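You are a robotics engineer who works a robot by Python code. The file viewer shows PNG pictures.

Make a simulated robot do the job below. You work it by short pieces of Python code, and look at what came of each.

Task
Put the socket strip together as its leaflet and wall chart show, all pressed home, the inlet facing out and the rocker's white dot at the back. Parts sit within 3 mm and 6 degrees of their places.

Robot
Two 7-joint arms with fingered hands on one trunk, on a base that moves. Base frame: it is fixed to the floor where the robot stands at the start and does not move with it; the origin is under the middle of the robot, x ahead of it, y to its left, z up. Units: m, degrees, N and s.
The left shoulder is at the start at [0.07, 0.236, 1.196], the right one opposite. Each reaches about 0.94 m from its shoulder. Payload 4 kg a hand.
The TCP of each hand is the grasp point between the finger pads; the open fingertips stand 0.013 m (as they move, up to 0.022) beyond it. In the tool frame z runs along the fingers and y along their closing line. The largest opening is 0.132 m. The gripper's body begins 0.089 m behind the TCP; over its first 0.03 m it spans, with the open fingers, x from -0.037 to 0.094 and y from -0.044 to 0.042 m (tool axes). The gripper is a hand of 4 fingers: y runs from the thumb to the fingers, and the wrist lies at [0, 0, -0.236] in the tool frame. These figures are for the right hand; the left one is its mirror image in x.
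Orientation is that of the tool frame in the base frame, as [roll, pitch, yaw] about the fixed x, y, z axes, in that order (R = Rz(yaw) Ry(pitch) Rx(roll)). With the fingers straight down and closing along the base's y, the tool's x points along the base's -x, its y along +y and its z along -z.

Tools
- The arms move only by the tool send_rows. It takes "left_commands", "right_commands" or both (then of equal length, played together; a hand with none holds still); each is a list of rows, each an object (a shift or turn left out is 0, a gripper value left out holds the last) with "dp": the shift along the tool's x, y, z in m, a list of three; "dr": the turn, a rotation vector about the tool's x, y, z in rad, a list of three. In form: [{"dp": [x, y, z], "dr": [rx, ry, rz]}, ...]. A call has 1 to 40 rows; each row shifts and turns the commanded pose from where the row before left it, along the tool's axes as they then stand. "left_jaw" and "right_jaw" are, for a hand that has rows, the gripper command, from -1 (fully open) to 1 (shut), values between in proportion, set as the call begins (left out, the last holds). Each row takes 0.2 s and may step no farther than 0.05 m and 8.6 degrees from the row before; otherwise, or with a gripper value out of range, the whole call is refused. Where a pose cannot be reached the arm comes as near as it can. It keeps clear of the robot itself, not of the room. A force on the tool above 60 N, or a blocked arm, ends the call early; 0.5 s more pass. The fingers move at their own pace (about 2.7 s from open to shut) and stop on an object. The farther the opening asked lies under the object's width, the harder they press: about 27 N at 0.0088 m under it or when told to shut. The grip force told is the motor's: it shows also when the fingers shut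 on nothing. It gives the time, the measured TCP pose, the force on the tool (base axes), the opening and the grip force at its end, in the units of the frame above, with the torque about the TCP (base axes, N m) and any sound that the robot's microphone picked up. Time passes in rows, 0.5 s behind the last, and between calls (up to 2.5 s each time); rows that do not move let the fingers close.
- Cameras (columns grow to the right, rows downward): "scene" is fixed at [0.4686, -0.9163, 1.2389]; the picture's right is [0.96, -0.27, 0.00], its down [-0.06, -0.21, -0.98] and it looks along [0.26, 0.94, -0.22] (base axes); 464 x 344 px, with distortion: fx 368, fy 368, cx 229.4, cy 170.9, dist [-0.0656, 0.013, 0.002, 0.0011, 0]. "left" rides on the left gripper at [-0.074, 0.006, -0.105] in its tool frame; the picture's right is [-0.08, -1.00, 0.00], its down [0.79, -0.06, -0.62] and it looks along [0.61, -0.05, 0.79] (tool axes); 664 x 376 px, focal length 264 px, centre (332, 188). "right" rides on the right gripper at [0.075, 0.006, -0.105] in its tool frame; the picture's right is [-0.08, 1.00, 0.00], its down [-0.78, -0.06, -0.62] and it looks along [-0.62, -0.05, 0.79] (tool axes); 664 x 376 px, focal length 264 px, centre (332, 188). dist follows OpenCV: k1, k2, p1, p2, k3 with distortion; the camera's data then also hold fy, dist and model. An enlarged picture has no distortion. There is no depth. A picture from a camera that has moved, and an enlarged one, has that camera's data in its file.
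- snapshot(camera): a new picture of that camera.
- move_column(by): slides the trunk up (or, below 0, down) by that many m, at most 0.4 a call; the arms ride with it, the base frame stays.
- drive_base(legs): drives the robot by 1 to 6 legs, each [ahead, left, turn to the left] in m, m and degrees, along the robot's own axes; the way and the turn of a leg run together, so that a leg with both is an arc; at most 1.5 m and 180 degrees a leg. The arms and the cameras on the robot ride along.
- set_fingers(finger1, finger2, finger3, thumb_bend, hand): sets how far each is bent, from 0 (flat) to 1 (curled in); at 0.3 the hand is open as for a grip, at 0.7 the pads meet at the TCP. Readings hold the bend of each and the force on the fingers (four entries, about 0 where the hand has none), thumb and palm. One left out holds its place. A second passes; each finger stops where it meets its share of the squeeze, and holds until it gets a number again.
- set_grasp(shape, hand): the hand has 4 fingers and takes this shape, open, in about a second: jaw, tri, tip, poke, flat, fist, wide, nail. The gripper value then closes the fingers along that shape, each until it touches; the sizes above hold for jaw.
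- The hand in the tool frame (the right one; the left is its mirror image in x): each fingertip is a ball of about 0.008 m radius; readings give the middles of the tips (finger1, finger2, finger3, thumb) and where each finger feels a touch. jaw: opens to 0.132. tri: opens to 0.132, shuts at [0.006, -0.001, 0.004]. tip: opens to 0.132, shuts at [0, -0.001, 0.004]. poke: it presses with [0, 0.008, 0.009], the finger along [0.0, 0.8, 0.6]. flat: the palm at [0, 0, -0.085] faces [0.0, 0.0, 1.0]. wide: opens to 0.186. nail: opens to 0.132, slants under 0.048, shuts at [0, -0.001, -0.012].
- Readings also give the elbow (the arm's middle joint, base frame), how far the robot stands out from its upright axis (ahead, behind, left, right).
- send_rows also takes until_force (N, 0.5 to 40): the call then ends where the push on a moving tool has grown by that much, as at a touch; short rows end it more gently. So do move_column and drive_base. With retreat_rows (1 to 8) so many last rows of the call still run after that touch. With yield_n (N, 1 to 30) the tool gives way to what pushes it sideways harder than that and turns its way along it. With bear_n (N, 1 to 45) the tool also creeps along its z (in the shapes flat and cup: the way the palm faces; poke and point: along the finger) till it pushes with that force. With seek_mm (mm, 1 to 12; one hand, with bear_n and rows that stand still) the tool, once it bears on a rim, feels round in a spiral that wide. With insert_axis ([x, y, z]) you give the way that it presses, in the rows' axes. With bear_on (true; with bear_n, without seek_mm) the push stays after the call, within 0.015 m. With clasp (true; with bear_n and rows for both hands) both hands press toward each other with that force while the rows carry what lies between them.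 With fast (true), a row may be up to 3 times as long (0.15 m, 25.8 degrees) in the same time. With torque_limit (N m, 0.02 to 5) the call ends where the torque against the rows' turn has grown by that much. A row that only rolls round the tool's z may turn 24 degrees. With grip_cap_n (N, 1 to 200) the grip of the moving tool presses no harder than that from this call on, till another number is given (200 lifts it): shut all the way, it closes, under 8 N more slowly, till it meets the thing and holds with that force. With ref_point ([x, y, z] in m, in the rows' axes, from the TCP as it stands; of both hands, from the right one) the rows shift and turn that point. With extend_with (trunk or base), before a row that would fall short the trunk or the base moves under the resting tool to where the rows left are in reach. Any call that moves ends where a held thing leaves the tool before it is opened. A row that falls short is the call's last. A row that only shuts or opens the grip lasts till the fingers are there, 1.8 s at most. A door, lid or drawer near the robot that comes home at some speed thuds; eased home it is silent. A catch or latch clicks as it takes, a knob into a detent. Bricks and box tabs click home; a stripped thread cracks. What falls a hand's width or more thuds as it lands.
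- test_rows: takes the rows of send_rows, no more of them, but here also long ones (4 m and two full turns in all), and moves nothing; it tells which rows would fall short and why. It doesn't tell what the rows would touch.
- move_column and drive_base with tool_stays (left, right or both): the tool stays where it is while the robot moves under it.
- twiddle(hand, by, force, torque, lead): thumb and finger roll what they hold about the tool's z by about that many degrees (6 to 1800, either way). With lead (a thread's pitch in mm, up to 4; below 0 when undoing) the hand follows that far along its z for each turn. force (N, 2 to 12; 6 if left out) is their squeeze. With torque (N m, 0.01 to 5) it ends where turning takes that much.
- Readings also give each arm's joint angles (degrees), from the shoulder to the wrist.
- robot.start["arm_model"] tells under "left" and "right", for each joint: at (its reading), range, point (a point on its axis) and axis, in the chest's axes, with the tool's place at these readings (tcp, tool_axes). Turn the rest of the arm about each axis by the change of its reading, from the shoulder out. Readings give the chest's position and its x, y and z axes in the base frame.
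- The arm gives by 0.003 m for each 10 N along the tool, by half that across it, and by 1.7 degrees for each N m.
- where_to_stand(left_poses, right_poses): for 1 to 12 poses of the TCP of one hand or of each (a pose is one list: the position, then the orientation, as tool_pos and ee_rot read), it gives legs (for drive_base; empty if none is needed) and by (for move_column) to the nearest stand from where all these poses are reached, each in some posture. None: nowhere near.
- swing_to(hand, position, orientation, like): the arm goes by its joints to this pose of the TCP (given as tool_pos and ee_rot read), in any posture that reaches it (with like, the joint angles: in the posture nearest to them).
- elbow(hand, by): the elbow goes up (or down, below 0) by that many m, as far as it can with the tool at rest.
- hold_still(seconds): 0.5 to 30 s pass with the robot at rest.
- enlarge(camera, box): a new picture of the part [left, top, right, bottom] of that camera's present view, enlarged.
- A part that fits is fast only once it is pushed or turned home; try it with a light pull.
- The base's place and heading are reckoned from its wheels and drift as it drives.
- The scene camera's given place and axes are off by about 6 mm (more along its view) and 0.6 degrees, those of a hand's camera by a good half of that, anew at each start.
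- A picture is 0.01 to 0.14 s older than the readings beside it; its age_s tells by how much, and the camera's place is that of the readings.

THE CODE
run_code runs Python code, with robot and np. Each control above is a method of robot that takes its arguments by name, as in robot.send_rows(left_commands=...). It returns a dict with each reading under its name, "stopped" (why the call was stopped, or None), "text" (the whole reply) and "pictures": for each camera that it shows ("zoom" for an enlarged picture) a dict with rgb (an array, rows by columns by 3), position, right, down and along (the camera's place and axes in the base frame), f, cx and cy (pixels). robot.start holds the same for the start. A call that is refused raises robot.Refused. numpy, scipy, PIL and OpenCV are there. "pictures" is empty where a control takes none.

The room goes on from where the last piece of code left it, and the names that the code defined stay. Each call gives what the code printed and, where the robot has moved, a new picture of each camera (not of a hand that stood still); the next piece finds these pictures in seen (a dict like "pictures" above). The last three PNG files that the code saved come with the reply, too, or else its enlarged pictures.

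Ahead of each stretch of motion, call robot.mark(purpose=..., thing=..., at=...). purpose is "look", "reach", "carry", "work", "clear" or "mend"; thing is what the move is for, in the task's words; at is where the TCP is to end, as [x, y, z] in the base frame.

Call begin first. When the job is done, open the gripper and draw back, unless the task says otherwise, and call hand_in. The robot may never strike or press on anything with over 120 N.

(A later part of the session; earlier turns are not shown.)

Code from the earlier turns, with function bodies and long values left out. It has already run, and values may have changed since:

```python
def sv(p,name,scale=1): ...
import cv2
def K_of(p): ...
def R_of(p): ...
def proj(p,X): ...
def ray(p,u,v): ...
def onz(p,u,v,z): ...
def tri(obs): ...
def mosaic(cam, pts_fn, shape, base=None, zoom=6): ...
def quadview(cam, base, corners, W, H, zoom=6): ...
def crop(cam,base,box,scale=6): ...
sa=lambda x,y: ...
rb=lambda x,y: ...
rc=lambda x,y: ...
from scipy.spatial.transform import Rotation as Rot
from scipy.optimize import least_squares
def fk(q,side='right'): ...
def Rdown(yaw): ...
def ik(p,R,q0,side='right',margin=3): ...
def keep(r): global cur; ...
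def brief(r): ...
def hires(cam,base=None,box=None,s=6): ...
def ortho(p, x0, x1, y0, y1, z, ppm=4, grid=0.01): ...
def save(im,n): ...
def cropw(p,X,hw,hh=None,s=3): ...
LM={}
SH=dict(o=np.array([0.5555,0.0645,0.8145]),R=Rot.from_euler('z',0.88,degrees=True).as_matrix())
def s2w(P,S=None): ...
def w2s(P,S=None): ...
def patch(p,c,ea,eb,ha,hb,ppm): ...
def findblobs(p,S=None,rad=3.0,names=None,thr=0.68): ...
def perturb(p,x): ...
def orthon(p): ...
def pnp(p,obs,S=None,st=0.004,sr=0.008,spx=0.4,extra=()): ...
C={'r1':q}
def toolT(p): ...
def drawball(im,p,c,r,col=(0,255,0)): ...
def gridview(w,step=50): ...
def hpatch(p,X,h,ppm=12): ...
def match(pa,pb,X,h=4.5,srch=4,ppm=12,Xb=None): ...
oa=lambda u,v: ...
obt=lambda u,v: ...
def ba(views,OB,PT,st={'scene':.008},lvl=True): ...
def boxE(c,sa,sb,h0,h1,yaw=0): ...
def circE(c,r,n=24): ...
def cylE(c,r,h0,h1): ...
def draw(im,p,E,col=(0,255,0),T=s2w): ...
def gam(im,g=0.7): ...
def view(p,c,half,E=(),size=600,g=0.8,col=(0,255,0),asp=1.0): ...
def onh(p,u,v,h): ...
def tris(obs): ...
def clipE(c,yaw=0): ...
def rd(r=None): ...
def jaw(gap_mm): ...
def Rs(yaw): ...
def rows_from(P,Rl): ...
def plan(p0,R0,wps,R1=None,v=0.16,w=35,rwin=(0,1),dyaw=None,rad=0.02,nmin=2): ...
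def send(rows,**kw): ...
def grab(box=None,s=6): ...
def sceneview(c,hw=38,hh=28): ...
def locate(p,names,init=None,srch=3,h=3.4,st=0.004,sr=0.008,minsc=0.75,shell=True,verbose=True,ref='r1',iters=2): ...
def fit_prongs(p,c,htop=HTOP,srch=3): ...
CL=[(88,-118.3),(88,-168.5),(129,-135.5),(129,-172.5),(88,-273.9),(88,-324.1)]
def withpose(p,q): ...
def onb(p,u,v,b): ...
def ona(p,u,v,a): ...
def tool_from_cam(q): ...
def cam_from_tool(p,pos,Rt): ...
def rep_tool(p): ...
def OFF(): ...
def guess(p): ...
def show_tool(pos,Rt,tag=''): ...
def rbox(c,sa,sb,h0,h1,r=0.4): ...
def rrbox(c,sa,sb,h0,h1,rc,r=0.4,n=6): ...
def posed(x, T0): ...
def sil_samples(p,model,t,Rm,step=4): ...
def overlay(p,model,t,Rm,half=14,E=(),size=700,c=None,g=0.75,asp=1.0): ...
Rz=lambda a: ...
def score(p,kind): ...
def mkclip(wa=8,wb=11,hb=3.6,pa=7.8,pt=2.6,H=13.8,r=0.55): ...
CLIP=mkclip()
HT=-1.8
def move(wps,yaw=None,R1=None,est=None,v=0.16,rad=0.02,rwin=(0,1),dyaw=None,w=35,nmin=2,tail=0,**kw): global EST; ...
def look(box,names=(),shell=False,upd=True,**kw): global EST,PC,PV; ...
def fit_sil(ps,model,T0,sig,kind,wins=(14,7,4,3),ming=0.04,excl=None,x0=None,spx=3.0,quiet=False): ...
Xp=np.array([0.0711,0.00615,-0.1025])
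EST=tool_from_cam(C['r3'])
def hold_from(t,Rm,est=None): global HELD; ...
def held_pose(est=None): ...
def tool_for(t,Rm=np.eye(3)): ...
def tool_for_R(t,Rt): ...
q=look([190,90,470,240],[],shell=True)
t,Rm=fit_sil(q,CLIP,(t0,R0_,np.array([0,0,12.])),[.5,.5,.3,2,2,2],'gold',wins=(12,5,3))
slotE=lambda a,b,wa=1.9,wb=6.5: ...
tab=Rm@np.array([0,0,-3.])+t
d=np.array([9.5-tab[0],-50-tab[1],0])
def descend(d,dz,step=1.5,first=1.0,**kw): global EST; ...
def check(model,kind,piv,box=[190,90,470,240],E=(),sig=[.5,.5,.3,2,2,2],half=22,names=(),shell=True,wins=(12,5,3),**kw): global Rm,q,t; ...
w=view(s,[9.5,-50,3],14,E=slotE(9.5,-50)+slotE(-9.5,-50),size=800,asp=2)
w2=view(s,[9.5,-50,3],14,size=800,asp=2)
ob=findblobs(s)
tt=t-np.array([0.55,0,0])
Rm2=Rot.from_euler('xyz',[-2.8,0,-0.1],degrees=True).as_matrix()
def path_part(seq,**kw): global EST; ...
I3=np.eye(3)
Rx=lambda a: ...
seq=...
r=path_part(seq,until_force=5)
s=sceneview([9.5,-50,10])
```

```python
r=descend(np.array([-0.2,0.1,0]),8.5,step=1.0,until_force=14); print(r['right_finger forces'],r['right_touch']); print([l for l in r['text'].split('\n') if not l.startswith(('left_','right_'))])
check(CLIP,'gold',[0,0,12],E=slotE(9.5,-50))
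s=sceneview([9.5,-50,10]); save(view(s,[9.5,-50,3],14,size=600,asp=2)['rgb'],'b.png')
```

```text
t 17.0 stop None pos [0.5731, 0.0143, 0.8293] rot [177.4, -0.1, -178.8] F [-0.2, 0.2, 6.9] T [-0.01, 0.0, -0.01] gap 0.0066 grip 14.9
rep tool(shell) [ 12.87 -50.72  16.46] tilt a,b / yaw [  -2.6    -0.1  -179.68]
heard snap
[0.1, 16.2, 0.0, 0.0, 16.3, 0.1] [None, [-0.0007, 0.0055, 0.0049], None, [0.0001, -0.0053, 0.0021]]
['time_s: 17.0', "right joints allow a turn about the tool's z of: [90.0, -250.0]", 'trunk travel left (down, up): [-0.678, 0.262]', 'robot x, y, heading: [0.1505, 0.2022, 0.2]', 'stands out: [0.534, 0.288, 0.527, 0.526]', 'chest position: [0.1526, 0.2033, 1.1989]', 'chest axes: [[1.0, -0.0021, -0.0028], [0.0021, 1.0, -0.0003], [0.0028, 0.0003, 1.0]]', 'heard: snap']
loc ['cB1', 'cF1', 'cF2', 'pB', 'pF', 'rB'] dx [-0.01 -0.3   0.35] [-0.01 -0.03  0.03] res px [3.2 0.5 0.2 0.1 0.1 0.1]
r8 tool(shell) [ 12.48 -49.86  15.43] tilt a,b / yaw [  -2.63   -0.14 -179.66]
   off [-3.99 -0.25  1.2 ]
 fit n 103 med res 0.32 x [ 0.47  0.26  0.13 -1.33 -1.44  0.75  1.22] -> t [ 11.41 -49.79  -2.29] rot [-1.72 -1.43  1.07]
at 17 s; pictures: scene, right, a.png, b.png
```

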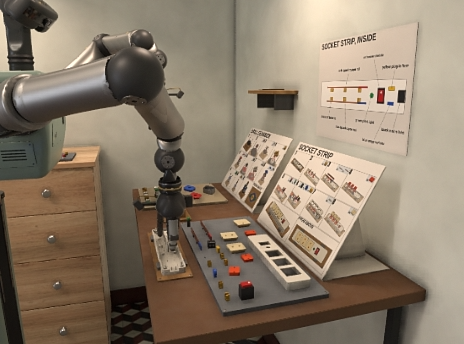

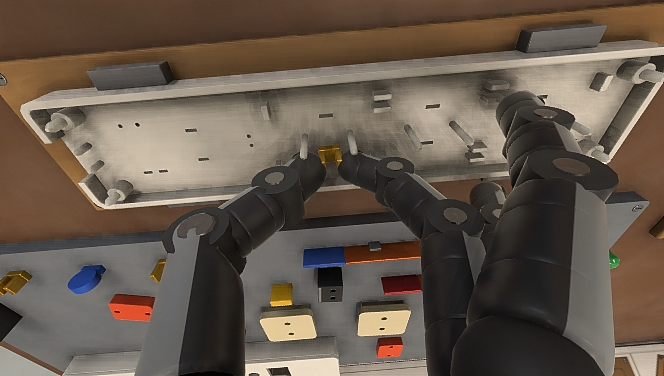

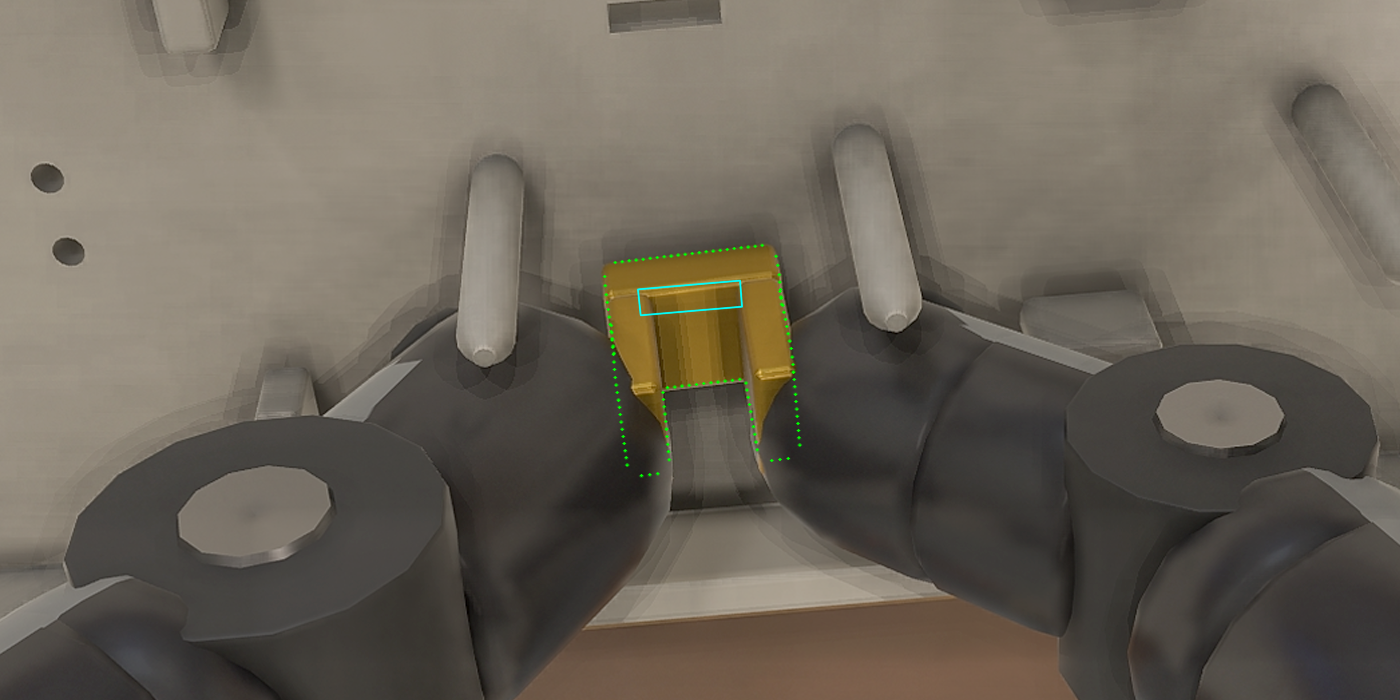

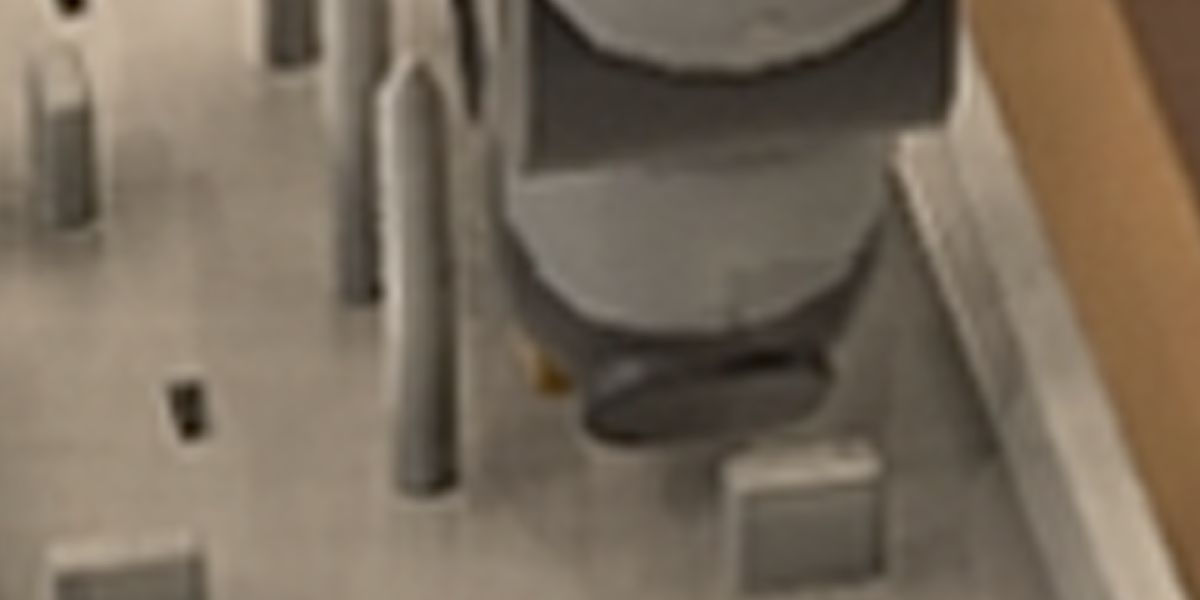

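```python
def up(dz,n=2,tail=2,**kw):
    global EST
    p0,R0=EST; P=[p0+np.array([0,0,dz/1000*i/n]) for i in range(n+1)]
    r=send(rows_from(P,[R0]*len(P))+[{}]*tail,**kw); EST=(rd()[0]+OFF(),rd()[1]); show_tool(*EST,'rep'); print('  heard',r.get('heard'),[ (k,r[k]) for k in r if 'mean' in k]); return r
r=up(3.8,n=3)
q=look([190,90,470,240],[],shell=True)
t,Rm=fit_sil(q,CLIP,(np.array([9.5,-50,0]),I3,np.array([0,0,7.])),[1,1,.1,2,2,2],'gold',wins=(12,5,3)); save(overlay(q,CLIP,t,Rm,22,size=600,asp=2)['rgb'],'a.png')
```

```text
t 18.0 stop None pos [0.5717, 0.0153, 0.8292] rot [177.4, -0.2, -178.8] F [-0.4, 0.4, 3.2] T [0.01, 0.01, -0.01] gap 0.0066 grip 15.0
rep tool(shell) [ 11.6  -49.7   16.31] tilt a,b / yaw [  -2.6    -0.2  -179.68]
  heard None [('left_mean force', [0.1, 0.24, -0.6]), ('right_mean force', [-0.27, 0.1, 3.02])]
loc ['cB1', 'cF1', 'cF2', 'pB', 'pF', 'rB'] dx [-0.12 -0.24 -0.42] [-0.01  0.01  0.03] res px [2.8 0.6 0.1 0.2 0.2 0.1]
r9 tool(shell) [ 11.61 -49.95  16.23] tilt a,b / yaw [  -2.68   -0.2  -179.64]
   off [-4.31 -0.45  1.78]
 fit n 95 med res 0.31 x [ 0.24  0.41  0.   -0.78 -0.27  1.2   0.91] -> t [  9.77 -49.69   0.  ] rot [-0.78 -0.26  1.2 ]
at 18 s; pictures: scene, a.png
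```

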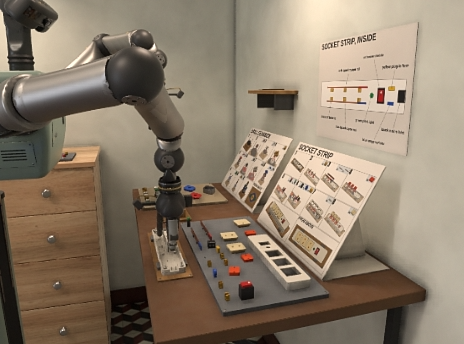

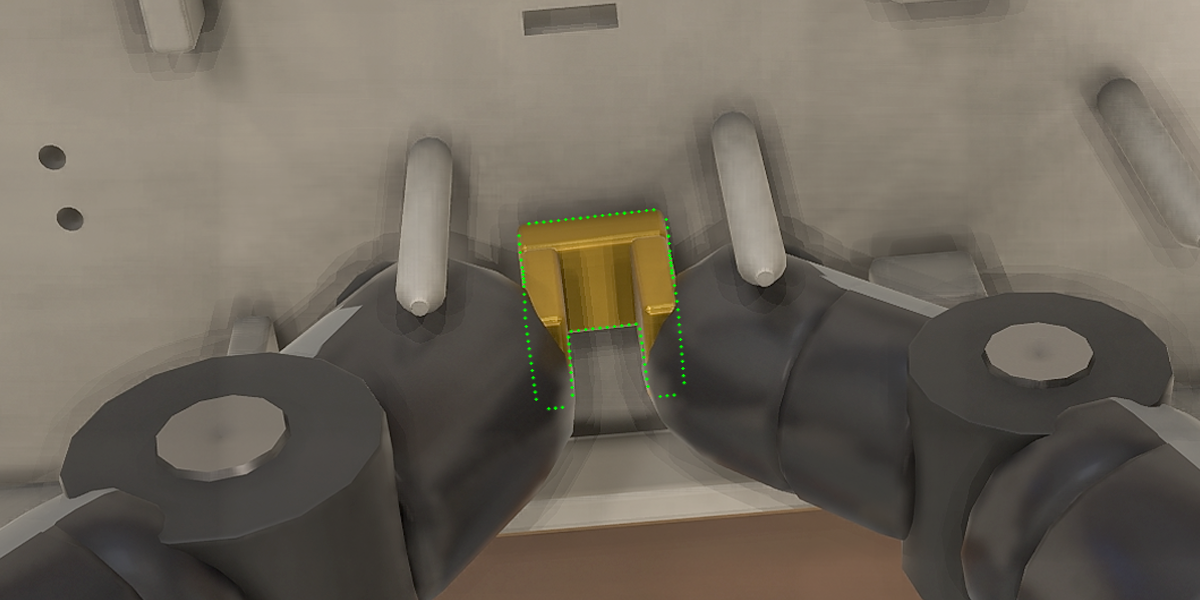

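```python
r=up(4.2,n=3)
q=look([190,90,470,240],[],shell=True)
t,Rm=fit_sil(q,CLIP,(np.array([9.5,-50,0]),I3,np.array([0,0,7.])),[.3,1,1,2,2,2],'gold',wins=(12,5,3)); save(overlay(q,CLIP,t,Rm,22,size=600,asp=2)['rgb'],'a.png')
```

```text
t 19.1 stop None pos [0.5717, 0.0146, 0.8321] rot [177.4, -0.4, -178.8] F [0.1, -0.4, -4.8] T [-0.01, 0.0, -0.02] gap 0.0063 grip 15.0
rep tool(shell) [ 11.48 -50.41  19.24] tilt a,b / yaw [  -2.6    -0.4  -179.68]
  heard None [('left_mean force', [-0.36, -0.07, 0.12]), ('right_mean force', [0.48, 0.39, -5.07])]
loc ['cB1', 'cF1', 'cF2', 'pB', 'pF', 'rB'] dx [-0.38 -0.57 -0.2 ] [-0.01  0.05  0.01] res px [1.8 0.4 0.1 0.  0.  0.1]
r10 tool(shell) [ 10.76 -50.02  18.33] tilt a,b / yaw [  -2.6    -0.41 -179.67]
   off [-4.56 -0.77  1.42]
 fit n 89 med res 0.38 x [-0.02  0.2   0.09 -1.08 -0.22  0.34  1.71] -> t [  9.51 -49.94   0.09] rot [-1.08 -0.22  0.35]
at 19 s; pictures: scene, a.png
```

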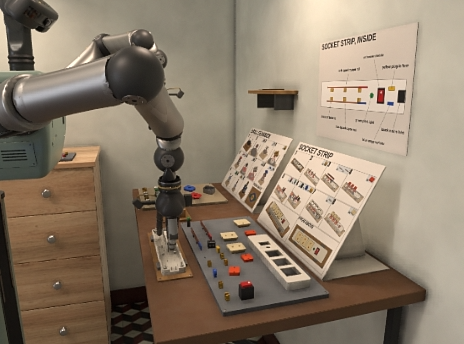

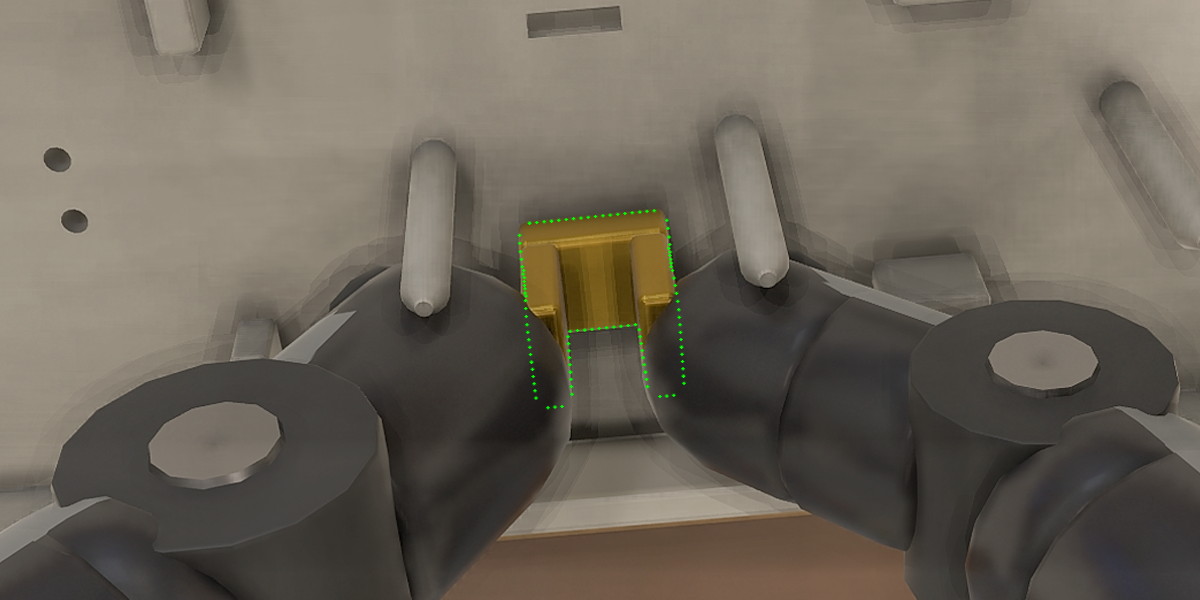

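```python
def Rg(yaw,roll=3.0):
    # hand down, rolled so the finger side is higher
    return Rs(yaw)@Rot.from_euler('x',-roll,degrees=True).as_matrix()
print(SH['R'].T@Rg(180))
CMD=[EST[0]+np.array([0.0003,0,0.0015]),EST[1]]
def send(rows,**kw):
    rows=list(rows); allrows=list(rows); heard=[]
    while True:
        r=keep(robot.send_rows(right_commands=rows[:40],**kw)); rows=rows[40:]
        if r.get('heard'): heard.append(r['heard'])
        if not rows or r['stopped']: break
    if r['stopped']:
        CMD[0],CMD[1]=rd()[0]+OFF(),rd()[1]
    else:
        for w_ in allrows:
            CMD[0]=CMD[0]+CMD[1]@np.array(w_.get('dp',[0,0,0.])); CMD[1]=CMD[1]@Rot.from_rotvec(w_.get('dr',[0,0,0.])).as_matrix()
    print('t',r['time_s'],'| F',r.get('right_mean force',r['right_contact_force']),'T',r['right_ft_torque'],'gap',r['right_finger_gap'],'grip',r['right_grip_force'],'ff',r['right_finger forces'],'| heard',heard,'| stop',r['stopped'])
    return r
def go(wps,R1=None,v=0.16,rad=0.02,rwin=(0,1),dyaw=None,w=45,lead=0,tail=0,test=False,**kw):
    """long move, planned from the commanded pose"""
    global EST
    R1=CMD[1] if R1 is None else R1
    rows=[{}]*lead+plan(CMD[0],CMD[1],[s2w(x) for x in wps],R1,v=v,rad=rad,rwin=rwin,dyaw=dyaw,w=w)+[{}]*tail
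    tx=robot.test_rows(right_commands=rows[:40])['text']
    if test or not tx.startswith('every row'): print(len(rows),tx); assert test,'short'; return
    r=send(rows,**kw); EST=(rd()[0]+OFF(),rd()[1]); show_tool(*EST,'rep'); return r
def blend(al=0.4):
    print('   actual-cmd',((EST[0]-CMD[0])@SH['R']*1000).round(2),np.degrees(Rot.from_matrix(EST[1]@CMD[1].T).as_rotvec()).round(2))
    CMD[0]=CMD[0]+al*(EST[0]-CMD[0]); CMD[1]=Rot.from_rotvec(al*Rot.from_matrix(EST[1]@CMD[1].T).as_rotvec()).as_matrix()@CMD[1]
def here(): return w2s(CMD[0])
def mark(p,thing,at): robot.mark(purpose=p,thing=thing,at=[float(round(x,4)) for x in s2w(at)-OFF()])
def release(gap,to_h,thing,lead=1):
    h=here(); mark('clear',thing,[h[0],h[1],to_h]); return go([(h[0],h[1],to_h)],lead=lead,right_jaw=jaw(gap))
def exclude_tops(Pm,uv,p): return (Pm[:,2]>9)&((np.abs(Pm[:,1])>4.2)|(Pm[:,0]>0))
g=np.array([88-2,-168.5-0.24,15.8]); h=here()
mark('clear','brass contact clip',[h[0],h[1],45])
r=send([{}],right_jaw=jaw(18.5))
mark('reach','brass contact clip',g)
r=go([(h[0],h[1],48),(g[0],g[1],48),g],Rg(180))
q=look([170,100,480,300],['F1a','F1b','S2a','S2b','S1a','S1b']); blend()
t,Rm=fit_sil(q,CLIP,(np.array([*CL[1],HT]),I3,np.array([0,0,7.])),[1,1,.2,.001,.001,1],'gold',wins=(8,4,3))
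save(overlay(q,CLIP,t,Rm,22,size=600,asp=2)['rgb'],'a.png'); print(r['right_bend'])
```

```text
[[-1.      0.      0.    ]
 [ 0.      0.9986  0.0523]
 [ 0.      0.0523 -0.9986]]
t 20.8 | F [-0.09, 1.0, 3.87] T [-0.01, -0.03, -0.03] gap 0.0184 grip 0.1 ff [0.1, 0.0, 0.1, 0.1, 0.0, 0.1] | heard [] | stop None
t 23.1 | F [0.4, 0.4, 0.7] T [-0.01, -0.02, -0.01] gap 0.0171 grip 0.0 ff [0.0, 0.1, 0.1, 0.2, 0.0, 0.0] | heard [] | stop None
rep tool(shell) [  85.09 -171.42   15.51] tilt a,b / yaw [  -2.9     0.1  -179.98]
loc ['S2a', 'S2b', 'S1a'] dx [0.93 0.81 0.12] [ 0.03 -0.03  0.03] res px [0.1 0.1 0. ]
r11 tool(shell) [  86.43 -170.2    15.32] tilt a,b / yaw [  -2.97    0.19 -179.93]
   off [-3.27  0.42  2.11]
   actual-cmd [ 0.43 -1.46 -0.48] [-0.02 -0.19  0.07]
 fit n 163 med res 0.45 x [ 0.07 -0.07  0.    0.   -0.    0.06  1.75] -> t [  88.07 -168.57   -1.8 ] rot [ 0.   -0.    0.06]
[0.02, 0.65, 0.02, 0.65]
at 23 s; pictures: scene, right, a.png
```

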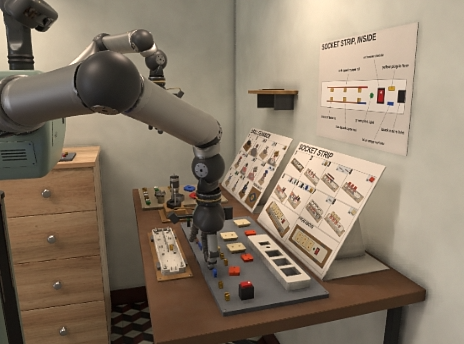

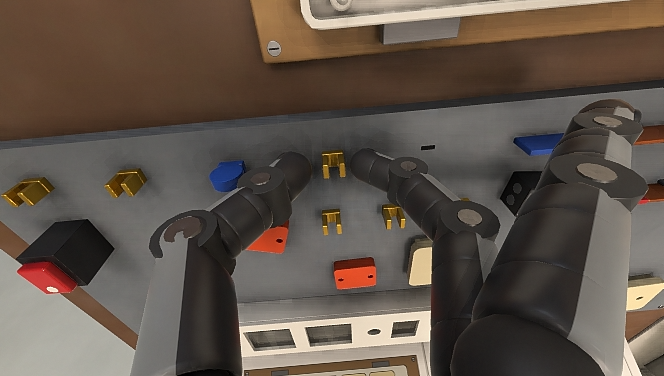

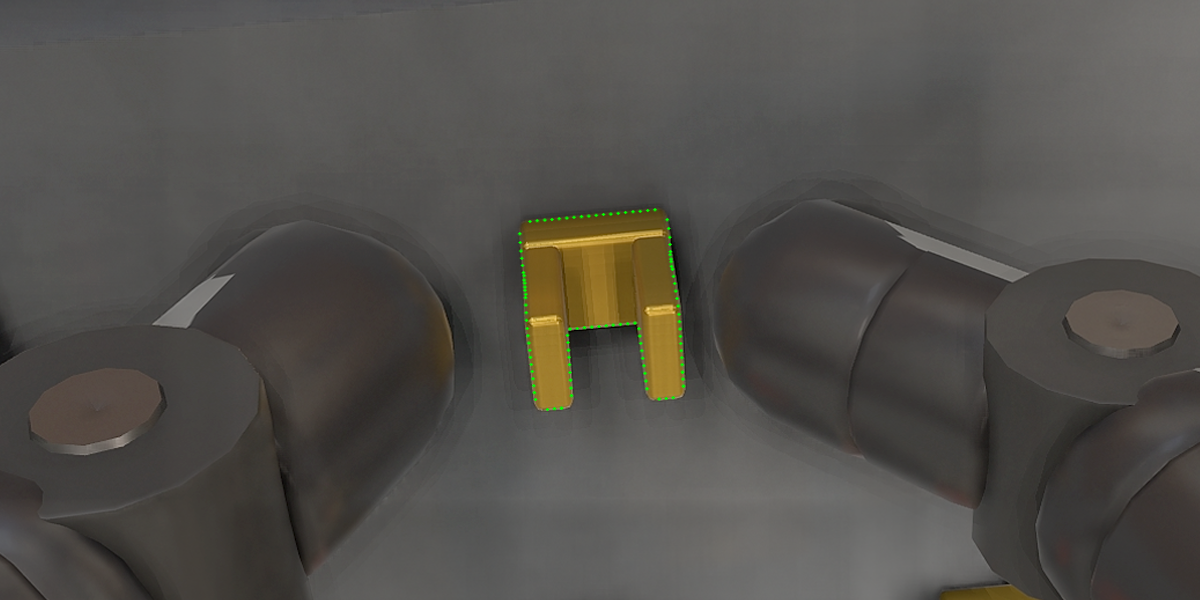

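```python
def close_at(target,cap=15,n=4,R1=None):
    global EST
    d=s2w(target)-EST[0]; d=np.clip(d,-0.004,0.004)
    dr=[0.,0.,0.] if R1 is None else [float(x) for x in Rot.from_matrix(EST[1].T@R1).as_rotvec()]
    rows=[{'dp':[float(x) for x in CMD[1].T@d],'dr':dr}]+[{}]*n
    r=send(rows,right_jaw=1.0,grip_cap_n=cap); print('  touch',r['right_touch'],r['right_bend']); EST=(rd()[0]+OFF(),rd()[1]); return r
def clip_pick_carry(c,slot,off,names,box=[200,110,460,300]):
    global t,Rm,q
    r=close_at([t[0]+off,t[1]-0.24,15.6])
    q=look(box,names)
    t,Rm=fit_sil(q,CLIP,(t,I3,np.array([0,0,7.])),[1,1,.1,1.5,1.5,2],'gold',wins=(10,4,3),excl=exclude_tops)
    save(overlay(q,CLIP,t,Rm,16,size=400,asp=2)['rgb'],'b.png')
    hold_from(t,Rm); Rt=Rg(180); goal=tool_for_R([*slot,8.5],Rt); h=here()
    mark('carry','brass contact clip',goal-[0,0,8.5])
    r=go([(h[0],h[1],52),(goal[0],goal[1],52),goal],Rt)
    check(CLIP,'gold',[0,0,12],E=slotE(*slot),excl=exclude_tops); blend()
clip_pick_carry(CL[1],(-9.5,-50),-2,['F1a','F1b','S2a','S2b','S1a','S1b'])
s=sceneview([-9.5,-50,10]); save(view(s,[-9.5,-50,3],14,E=boxE([t[0],t[1]],1.1,5.8,t[2]-4,t[2]),size=600,asp=2)['rgb'],'c.png')
```

```text
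t 24.6 | F [0.18, -0.22, 0.1] T [0.02, 0.0, 0.01] gap 0.0064 grip 15.0 ff [0.0, 13.5, 0.0, 0.0, 13.3, 0.0] | heard [] | stop None
  touch [None, [0.0001, 0.0054, 0.0063], None, [0.0003, -0.0043, 0.0039]] [0.14, 0.69, 0.14, 0.68]
loc ['S2a', 'S2b', 'S1a'] dx [ 0.06  0.01 -0.16] [ 0.03 -0.   -0.02] res px [0.  0.1 0.1]
r12 tool(shell) [  86.11 -167.68   16.62] tilt a,b / yaw [  -2.98    0.21 -179.98]
   off [-4.08 -0.31  1.84]
 fit n 55 med res 0.42 x [ 0.22  0.26  0.   -0.73 -0.19  2.08  2.04] -> t [  88.31 -168.4    -1.79] rot [-0.73 -0.17  2.08]
held in tool [-2.13 -1.67 18.36] [-3.7   0.14  2.05]
t 27.1 | F [0.5, -1.0, 0.2] T [0.01, 0.03, -0.01] gap 0.0036 grip 15.1 ff [0.0, 14.3, 0.0, 0.0, 9.5, 0.0] | heard [] | stop None
rep tool(shell) [-12.   -47.62  27.43] tilt a,b / yaw [ -3.3    0.   179.92]
loc ['cF1', 'pB', 'pF', 'rB', 'rF'] dx [ 0.64 -0.19  0.63] [0.01 0.03 0.04] res px [0.1 0.1 0.2 0.2 0. ]
r13 tool(shell) [-11.3  -47.54  27.14] tilt a,b / yaw [ -3.34   0.02 179.94]
   off [-3.77  0.3   1.17]
 fit n 6 med res 0.28 x [-0.18 -0.17 -0.04 -0.47  0.48  0.14  0.27] -> t [ -9.44 -48.41   8.68] rot [-0.81  0.49  2.14]
   actual-cmd [0.33 1.74 0.22] [ 0.34 -0.02 -0.06]
at 27 s; pictures: scene, right, b.png, a.png, c.png
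```

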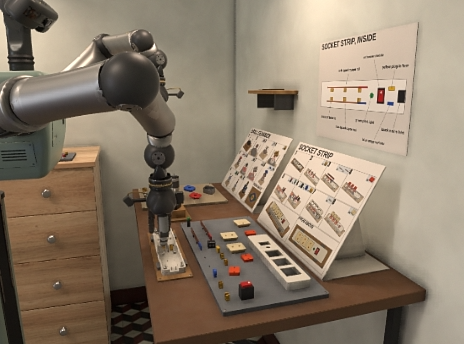

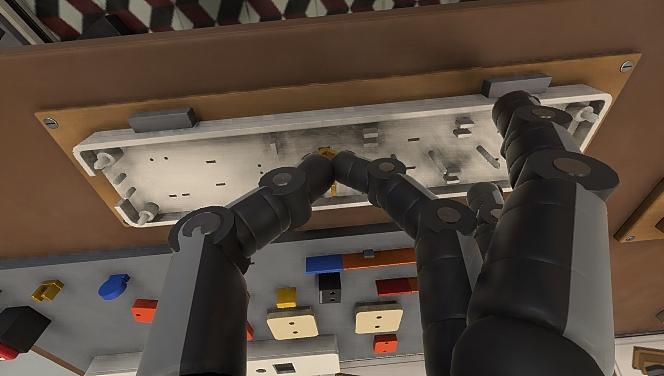

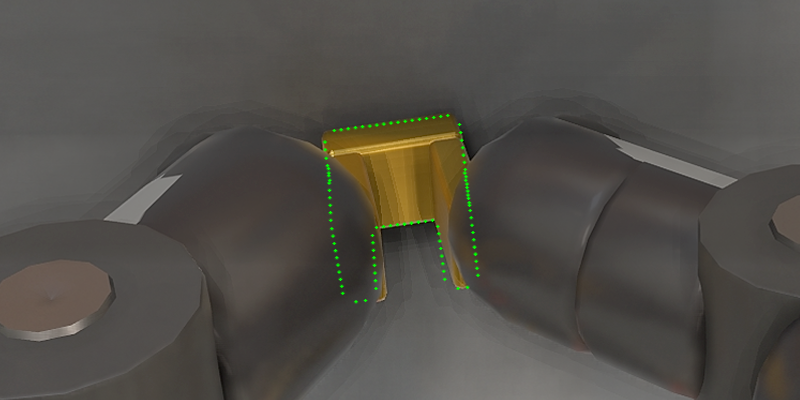

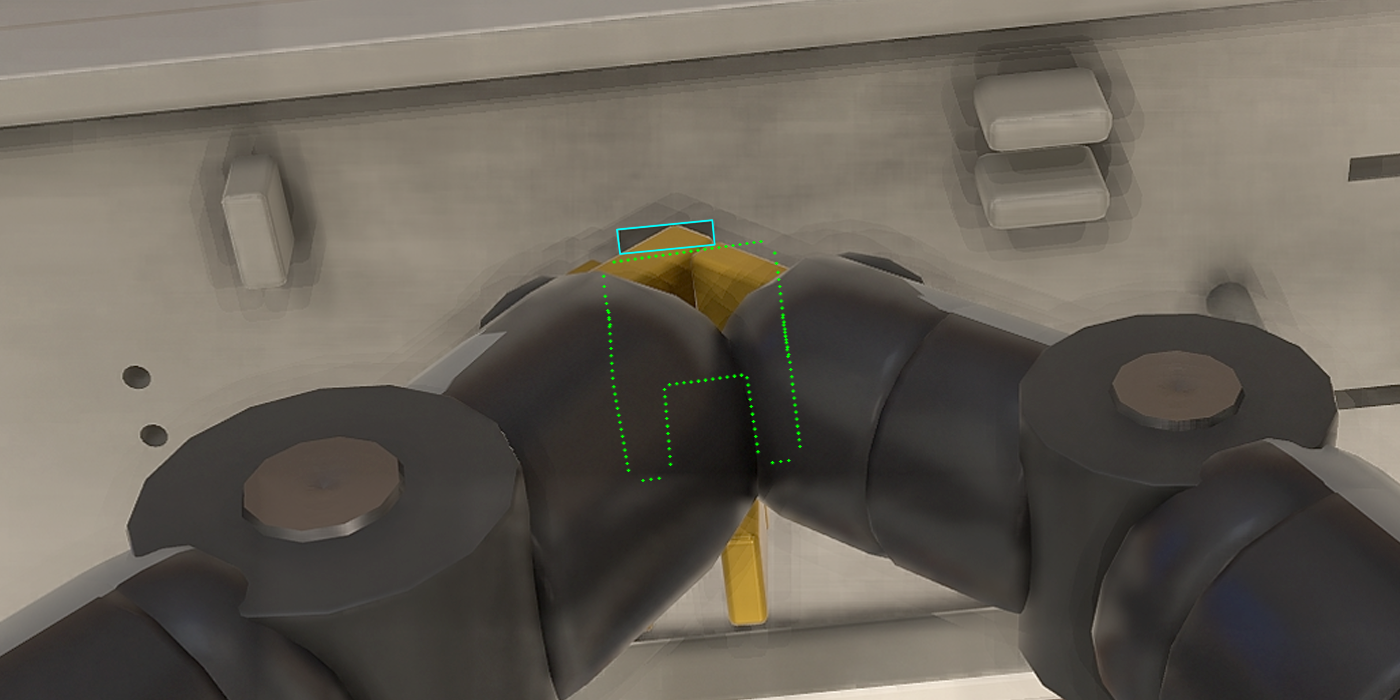

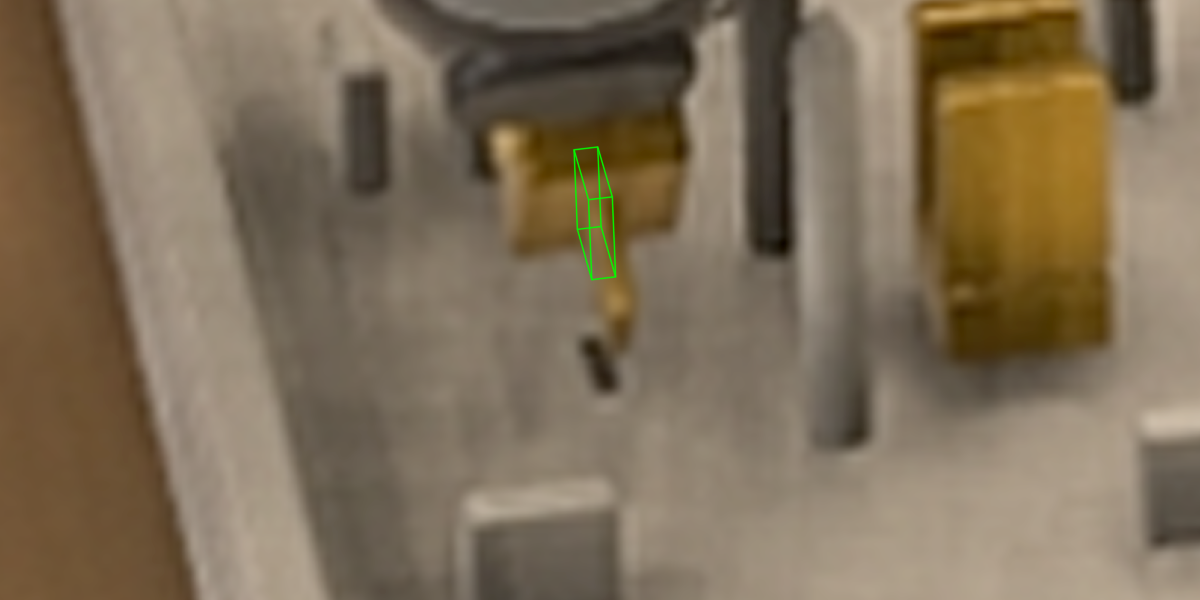

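```python
print(cur['right_fingertips'],cur['right_touch'],cur['right_finger forces'],cur['right_bend'])
p=withpose(grab(box=[280,120,390,220]),C['r13']); w1=view(p,[-9.5,-49,12],16,size=900,g=0.6)
s=sceneview([-9.5,-50,10]); w2=view(s,[-9.5,-49,12],16,size=900,g=0.7)
save(np.hstack([w1['rgb'],w2['rgb']]),'a.png')
lp=hires('left',box=[560,40,664,140]); save(gam(lp['rgb']),'b.png')
```

```text
[[0.0232, 0.0777, 0.0043], [-0.0004, 0.0071, 0.0049], [-0.0225, 0.077, 0.0042], [0.0004, -0.0066, 0.001]] [None, [-0.0011, 0.0065, 0.013], None, [-0.0019, -0.0049, 0.0091]] [0.0, 14.3, 0.0, 0.0, 9.5, 0.0] [0.27, 0.71, 0.27, 0.69]
at 27 s; pictures: a.png, b.png
```

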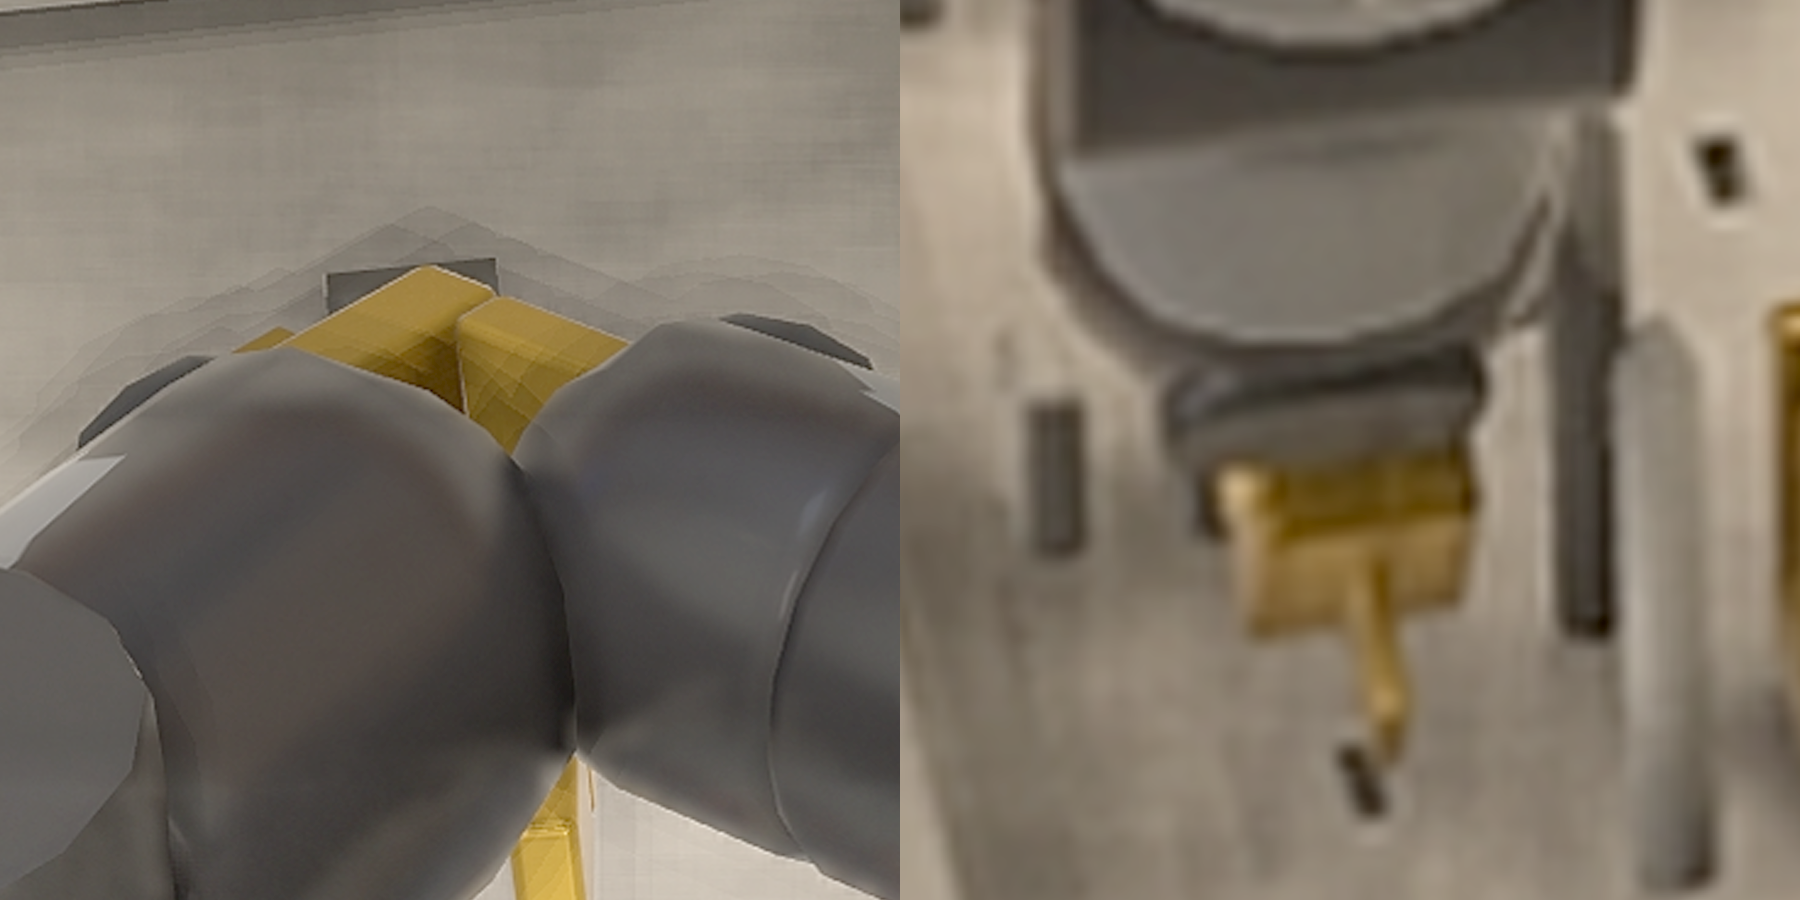

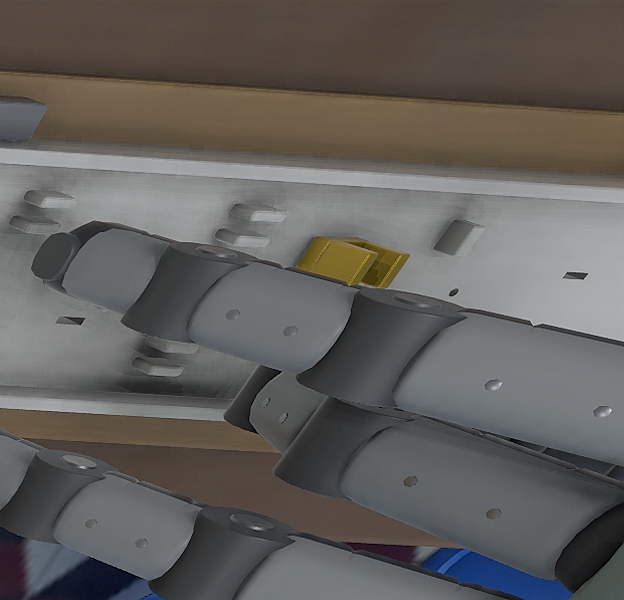

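```python
def eul(a): return Rot.from_euler('xyz',a,degrees=True).as_matrix()
def ff(x):
    t_=x[:3];R_=eul(x[3:6]);L=x[6];hw=x[7]
    A=[((-4,5.5,0),(428,257)),((-4,5.5,3.6),(499,293)),((-3.9,2.7,3.6),(452,322)),((-0.55,hw,-L),(281,324))]
    B=[((-4,-5.5,0),(345,535)),((4,-5.5,0),(573,515)),((-4,5.5,0),(350,637)),((4,5.5,0),(562,602)),((0,-hw,0),(465,562)),((0,-hw,-L),(488,705)),((0,hw,-L),(490,762))]
    r=[(proj(w1,s2w(R_@np.array(P)+t_))[0]-uv)/3 for P,uv in A]+[(proj(w2,s2w(R_@np.array(P)+t_))[0]-uv)/8 for P,uv in B]
    # long edges in the hand view
    for (P,Q),uv in ((((-4,5.5,0),(-4,-5.5,0)),(287,343)),(((-3.9,5.3,3.6),(-3.9,5.3,13.8)),(630,338)),(((-3.9,2.7,3.6),(3.9,2.7,3.6)),(466,408))):
        a_,b_=proj(w1,s2w(np.array([P,Q])@R_.T+t_)); d=(b_-a_)/np.linalg.norm(b_-a_); r.append([(d[0]*(uv[1]-a_[1])-d[1]*(uv[0]-a_[0]))/2])
    return np.concatenate(r)
s_=least_squares(ff,[-9.5,-53,10,-49,0,0,5,2.9],loss='soft_l1'); print(s_.x.round(2),s_.fun.round(1))
xx=s_.x; t,Rm=xx[:3],eul(xx[3:6])
def clipE2(t,Rm,L=5.5,hw=2.9):
    E=boxE([0,0],8,11,0,3.6)+boxE([0,4],7.8,2.6,3.6,13.8)+boxE([0,-4],7.8,2.6,3.6,13.8)+boxE([0,0],1.1,2*hw,-L,0)
    return [(Rm@a+t,Rm@b+t) for a,b in E]
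E=clipE2(t,Rm,xx[6],xx[7]); a1=view(p,[-9.5,-49,12],16,E,size=900,g=0.6); a2=view(s,[-9.5,-49,12],16,E,size=900,g=0.7)
pos,Rt=tool_from_cam(C['r13'])
for j,rr in((1,0.0081),(3,0.0097)):
    c_=pos+Rt@np.array(cur['right_fingertips'][j]); drawball(a1['rgb'],a1,c_,rr,(255,0,0)); print('ball in clip frame',Rm.T@(w2s(c_)-t))
save(np.hstack([a1['rgb'],a2['rgb']]),'a.png'); hold_from(t,Rm,(pos,Rt))
# thumb joints in the tool frame
full=cur['pictures']['right']; fq=withpose(full,C['r13'])
for nm,uv,xx_ in(('dist',(283,179),0.0105),('mid',(199,226),0.012)):
    d=Rt.T@ray(fq,*uv); print(nm,(Xp+d*(xx_-Xp[0])/d[0])*1000)
```

```text
[ -9.54 -52.9    9.12 -43.48  -1.49   0.31   6.07   2.95] [ 2.1  0.5  2.3 -2.5 -0.1 -0.8 -0.1  0.1  1.6 -0.3  1.6 -2.  -0.6  0.4  1.1  0.6  0.5 -2.6  0.4 -0.1 -0.8 -0.1 -0.4 -0.3 -2.3]
ball in clip frame [-0.9299 -0.1046 18.6154]
ball in clip frame [ -1.7391 -12.3337  11.3124]
held in tool [-1.76 -6.39 17.69] [-46.83  -1.45   0.45]
Traceback (most recent call last):
  File "code36", line 23, in <module>
    full=cur['pictures']['right']; fq=withpose(full,C['r13'])
         ~~~~~~~~~~~~~~~^^^^^^^^^
KeyError: 'right'
at 27 s; pictures: a.png
```

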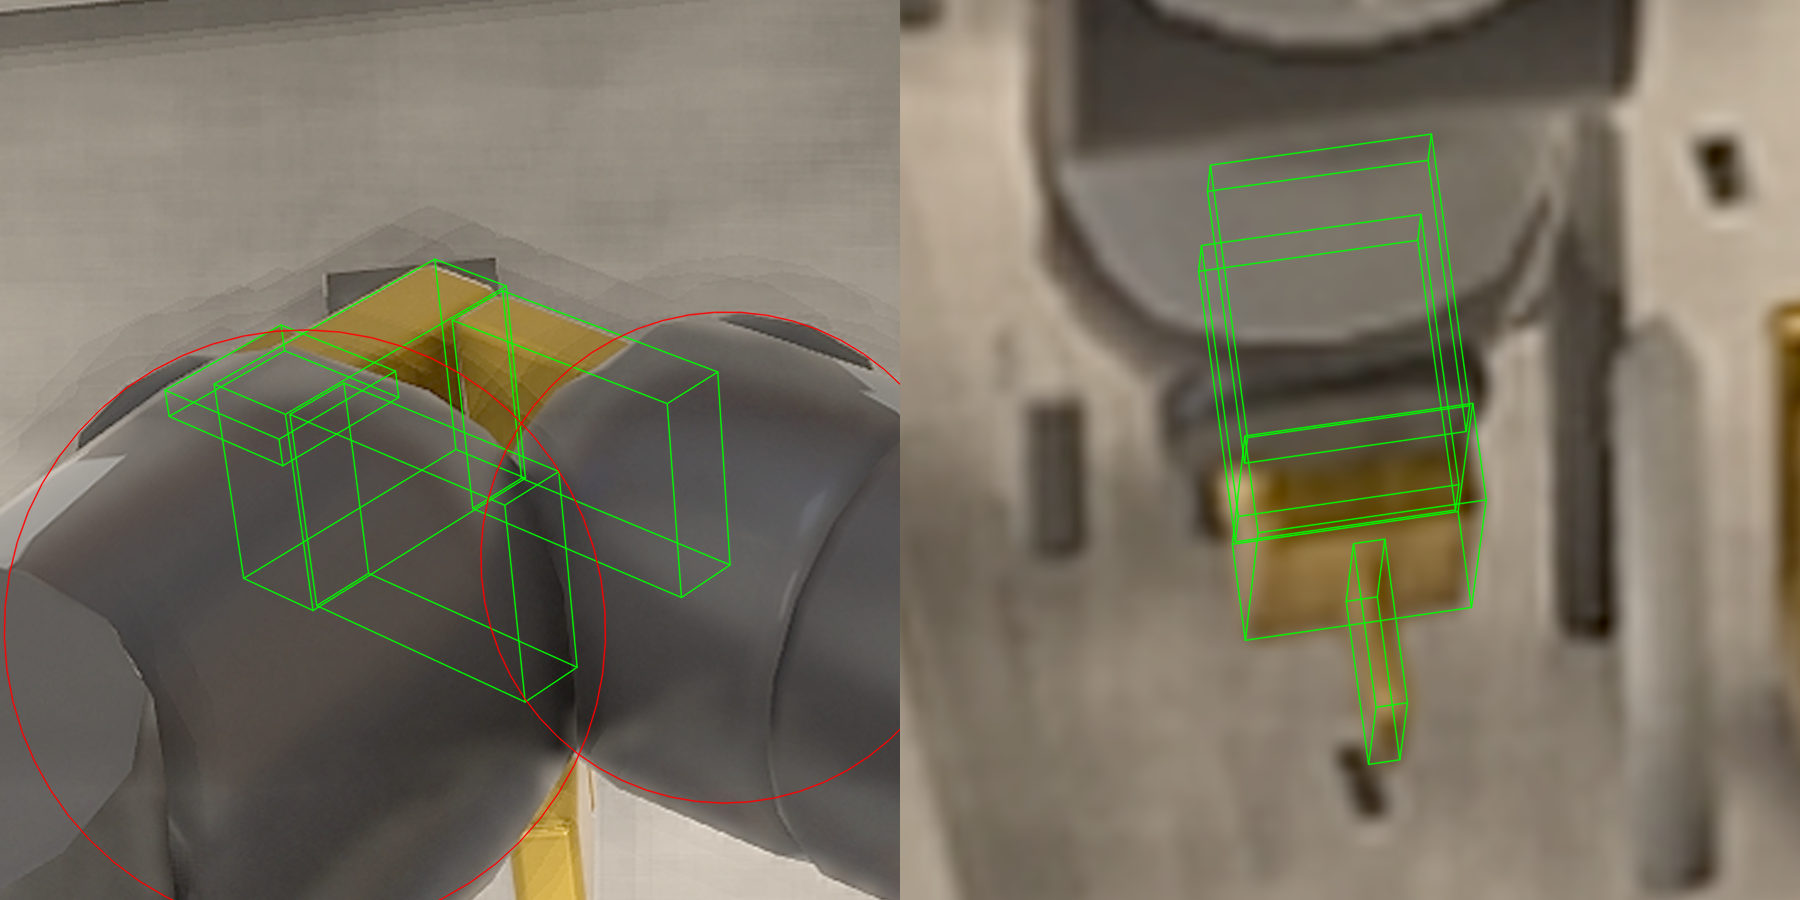

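```python
full=robot.snapshot(camera='right')['pictures']['right']; fq=withpose(full,C['r13'])
J={}
for nm,uv,xx_ in(('dist',(283,179),0.0105),('mid',(199,226),0.012)):
    d=Rt.T@ray(fq,*uv); J[nm]=(Xp+d*(xx_-Xp[0])/d[0])*1000; print(nm,J[nm])
J['tip']=np.array([0,-6.6,1.0])
for tilt in(0,-4,-8):
    pg,Rt_=tool_for([88,-118.3,HT+3],Rx(tilt)); Rr=SH['R'].T@Rt_
    print(tilt,pg.round(1),{k:(pg+Rr@(v*[0,1,1])).round(1) for k,v in J.items()})
im,P,A,B=patch(C['r11'],s2w([88,-118.3,HT]),SH['R'][:,0],SH['R'][:,1],4,7,50); im=gam(im).copy()
cv2.rectangle(im,(350-int(3.25*50),200-int(.75*50)),(350+int(3.25*50),200+int(.75*50)),(0,255,0),1)
im2,P,A,B=patch(C['r13'],s2w([-9.5,0,0]),SH['R'][:,0],SH['R'][:,1],4,7,50); im2=gam(im2).copy()
cv2.rectangle(im2,(350-int(3.25*50),200-int(.75*50)),(350+int(3.25*50),200+int(.75*50)),(0,255,0),1)
save(np.hstack([im,im2]),'a.png')
pg,Rt_=tool_for([88,-118.3,HT+9.5],Rx(-3)); h=here()
go([(h[0],h[1],54),(pg[0],pg[1],54),pg],Rt_,rwin=(0.2,0.85),v=0.1,w=30,test=True)
```

```text
dist [ 10.5    -18.2654 -17.2352]
mid [ 12.     -41.7922 -42.6499]
0 [  86.7 -126.8   18. ] {'dist': array([  87. , -151.9,   16.5]), 'mid': array([  87.5, -186.5,   16.7]), 'tip': array([  86.7, -130.6,   12.5])}
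-4 [  86.7 -125.6   18.6] {'dist': array([  87. , -150.8,   18.8]), 'mid': array([  87.5, -185.3,   21.4]), 'tip': array([  86.7, -129.8,   13.3])}
-8 [  86.7 -124.4   19. ] {'dist': array([  87. , -149.5,   21. ]), 'mid': array([  87.5, -183.7,   26. ]), 'tip': array([  86.7, -128.9,   14.1])}
14 every row is in reach
right fingertips at the last pose, as now bent (base frame): [[0.624, -0.002, 0.89], [0.648, -0.052, 0.84], [0.67, -0.001, 0.889], [0.648, -0.064, 0.833]]
at 27 s; pictures: scene, a.png
```

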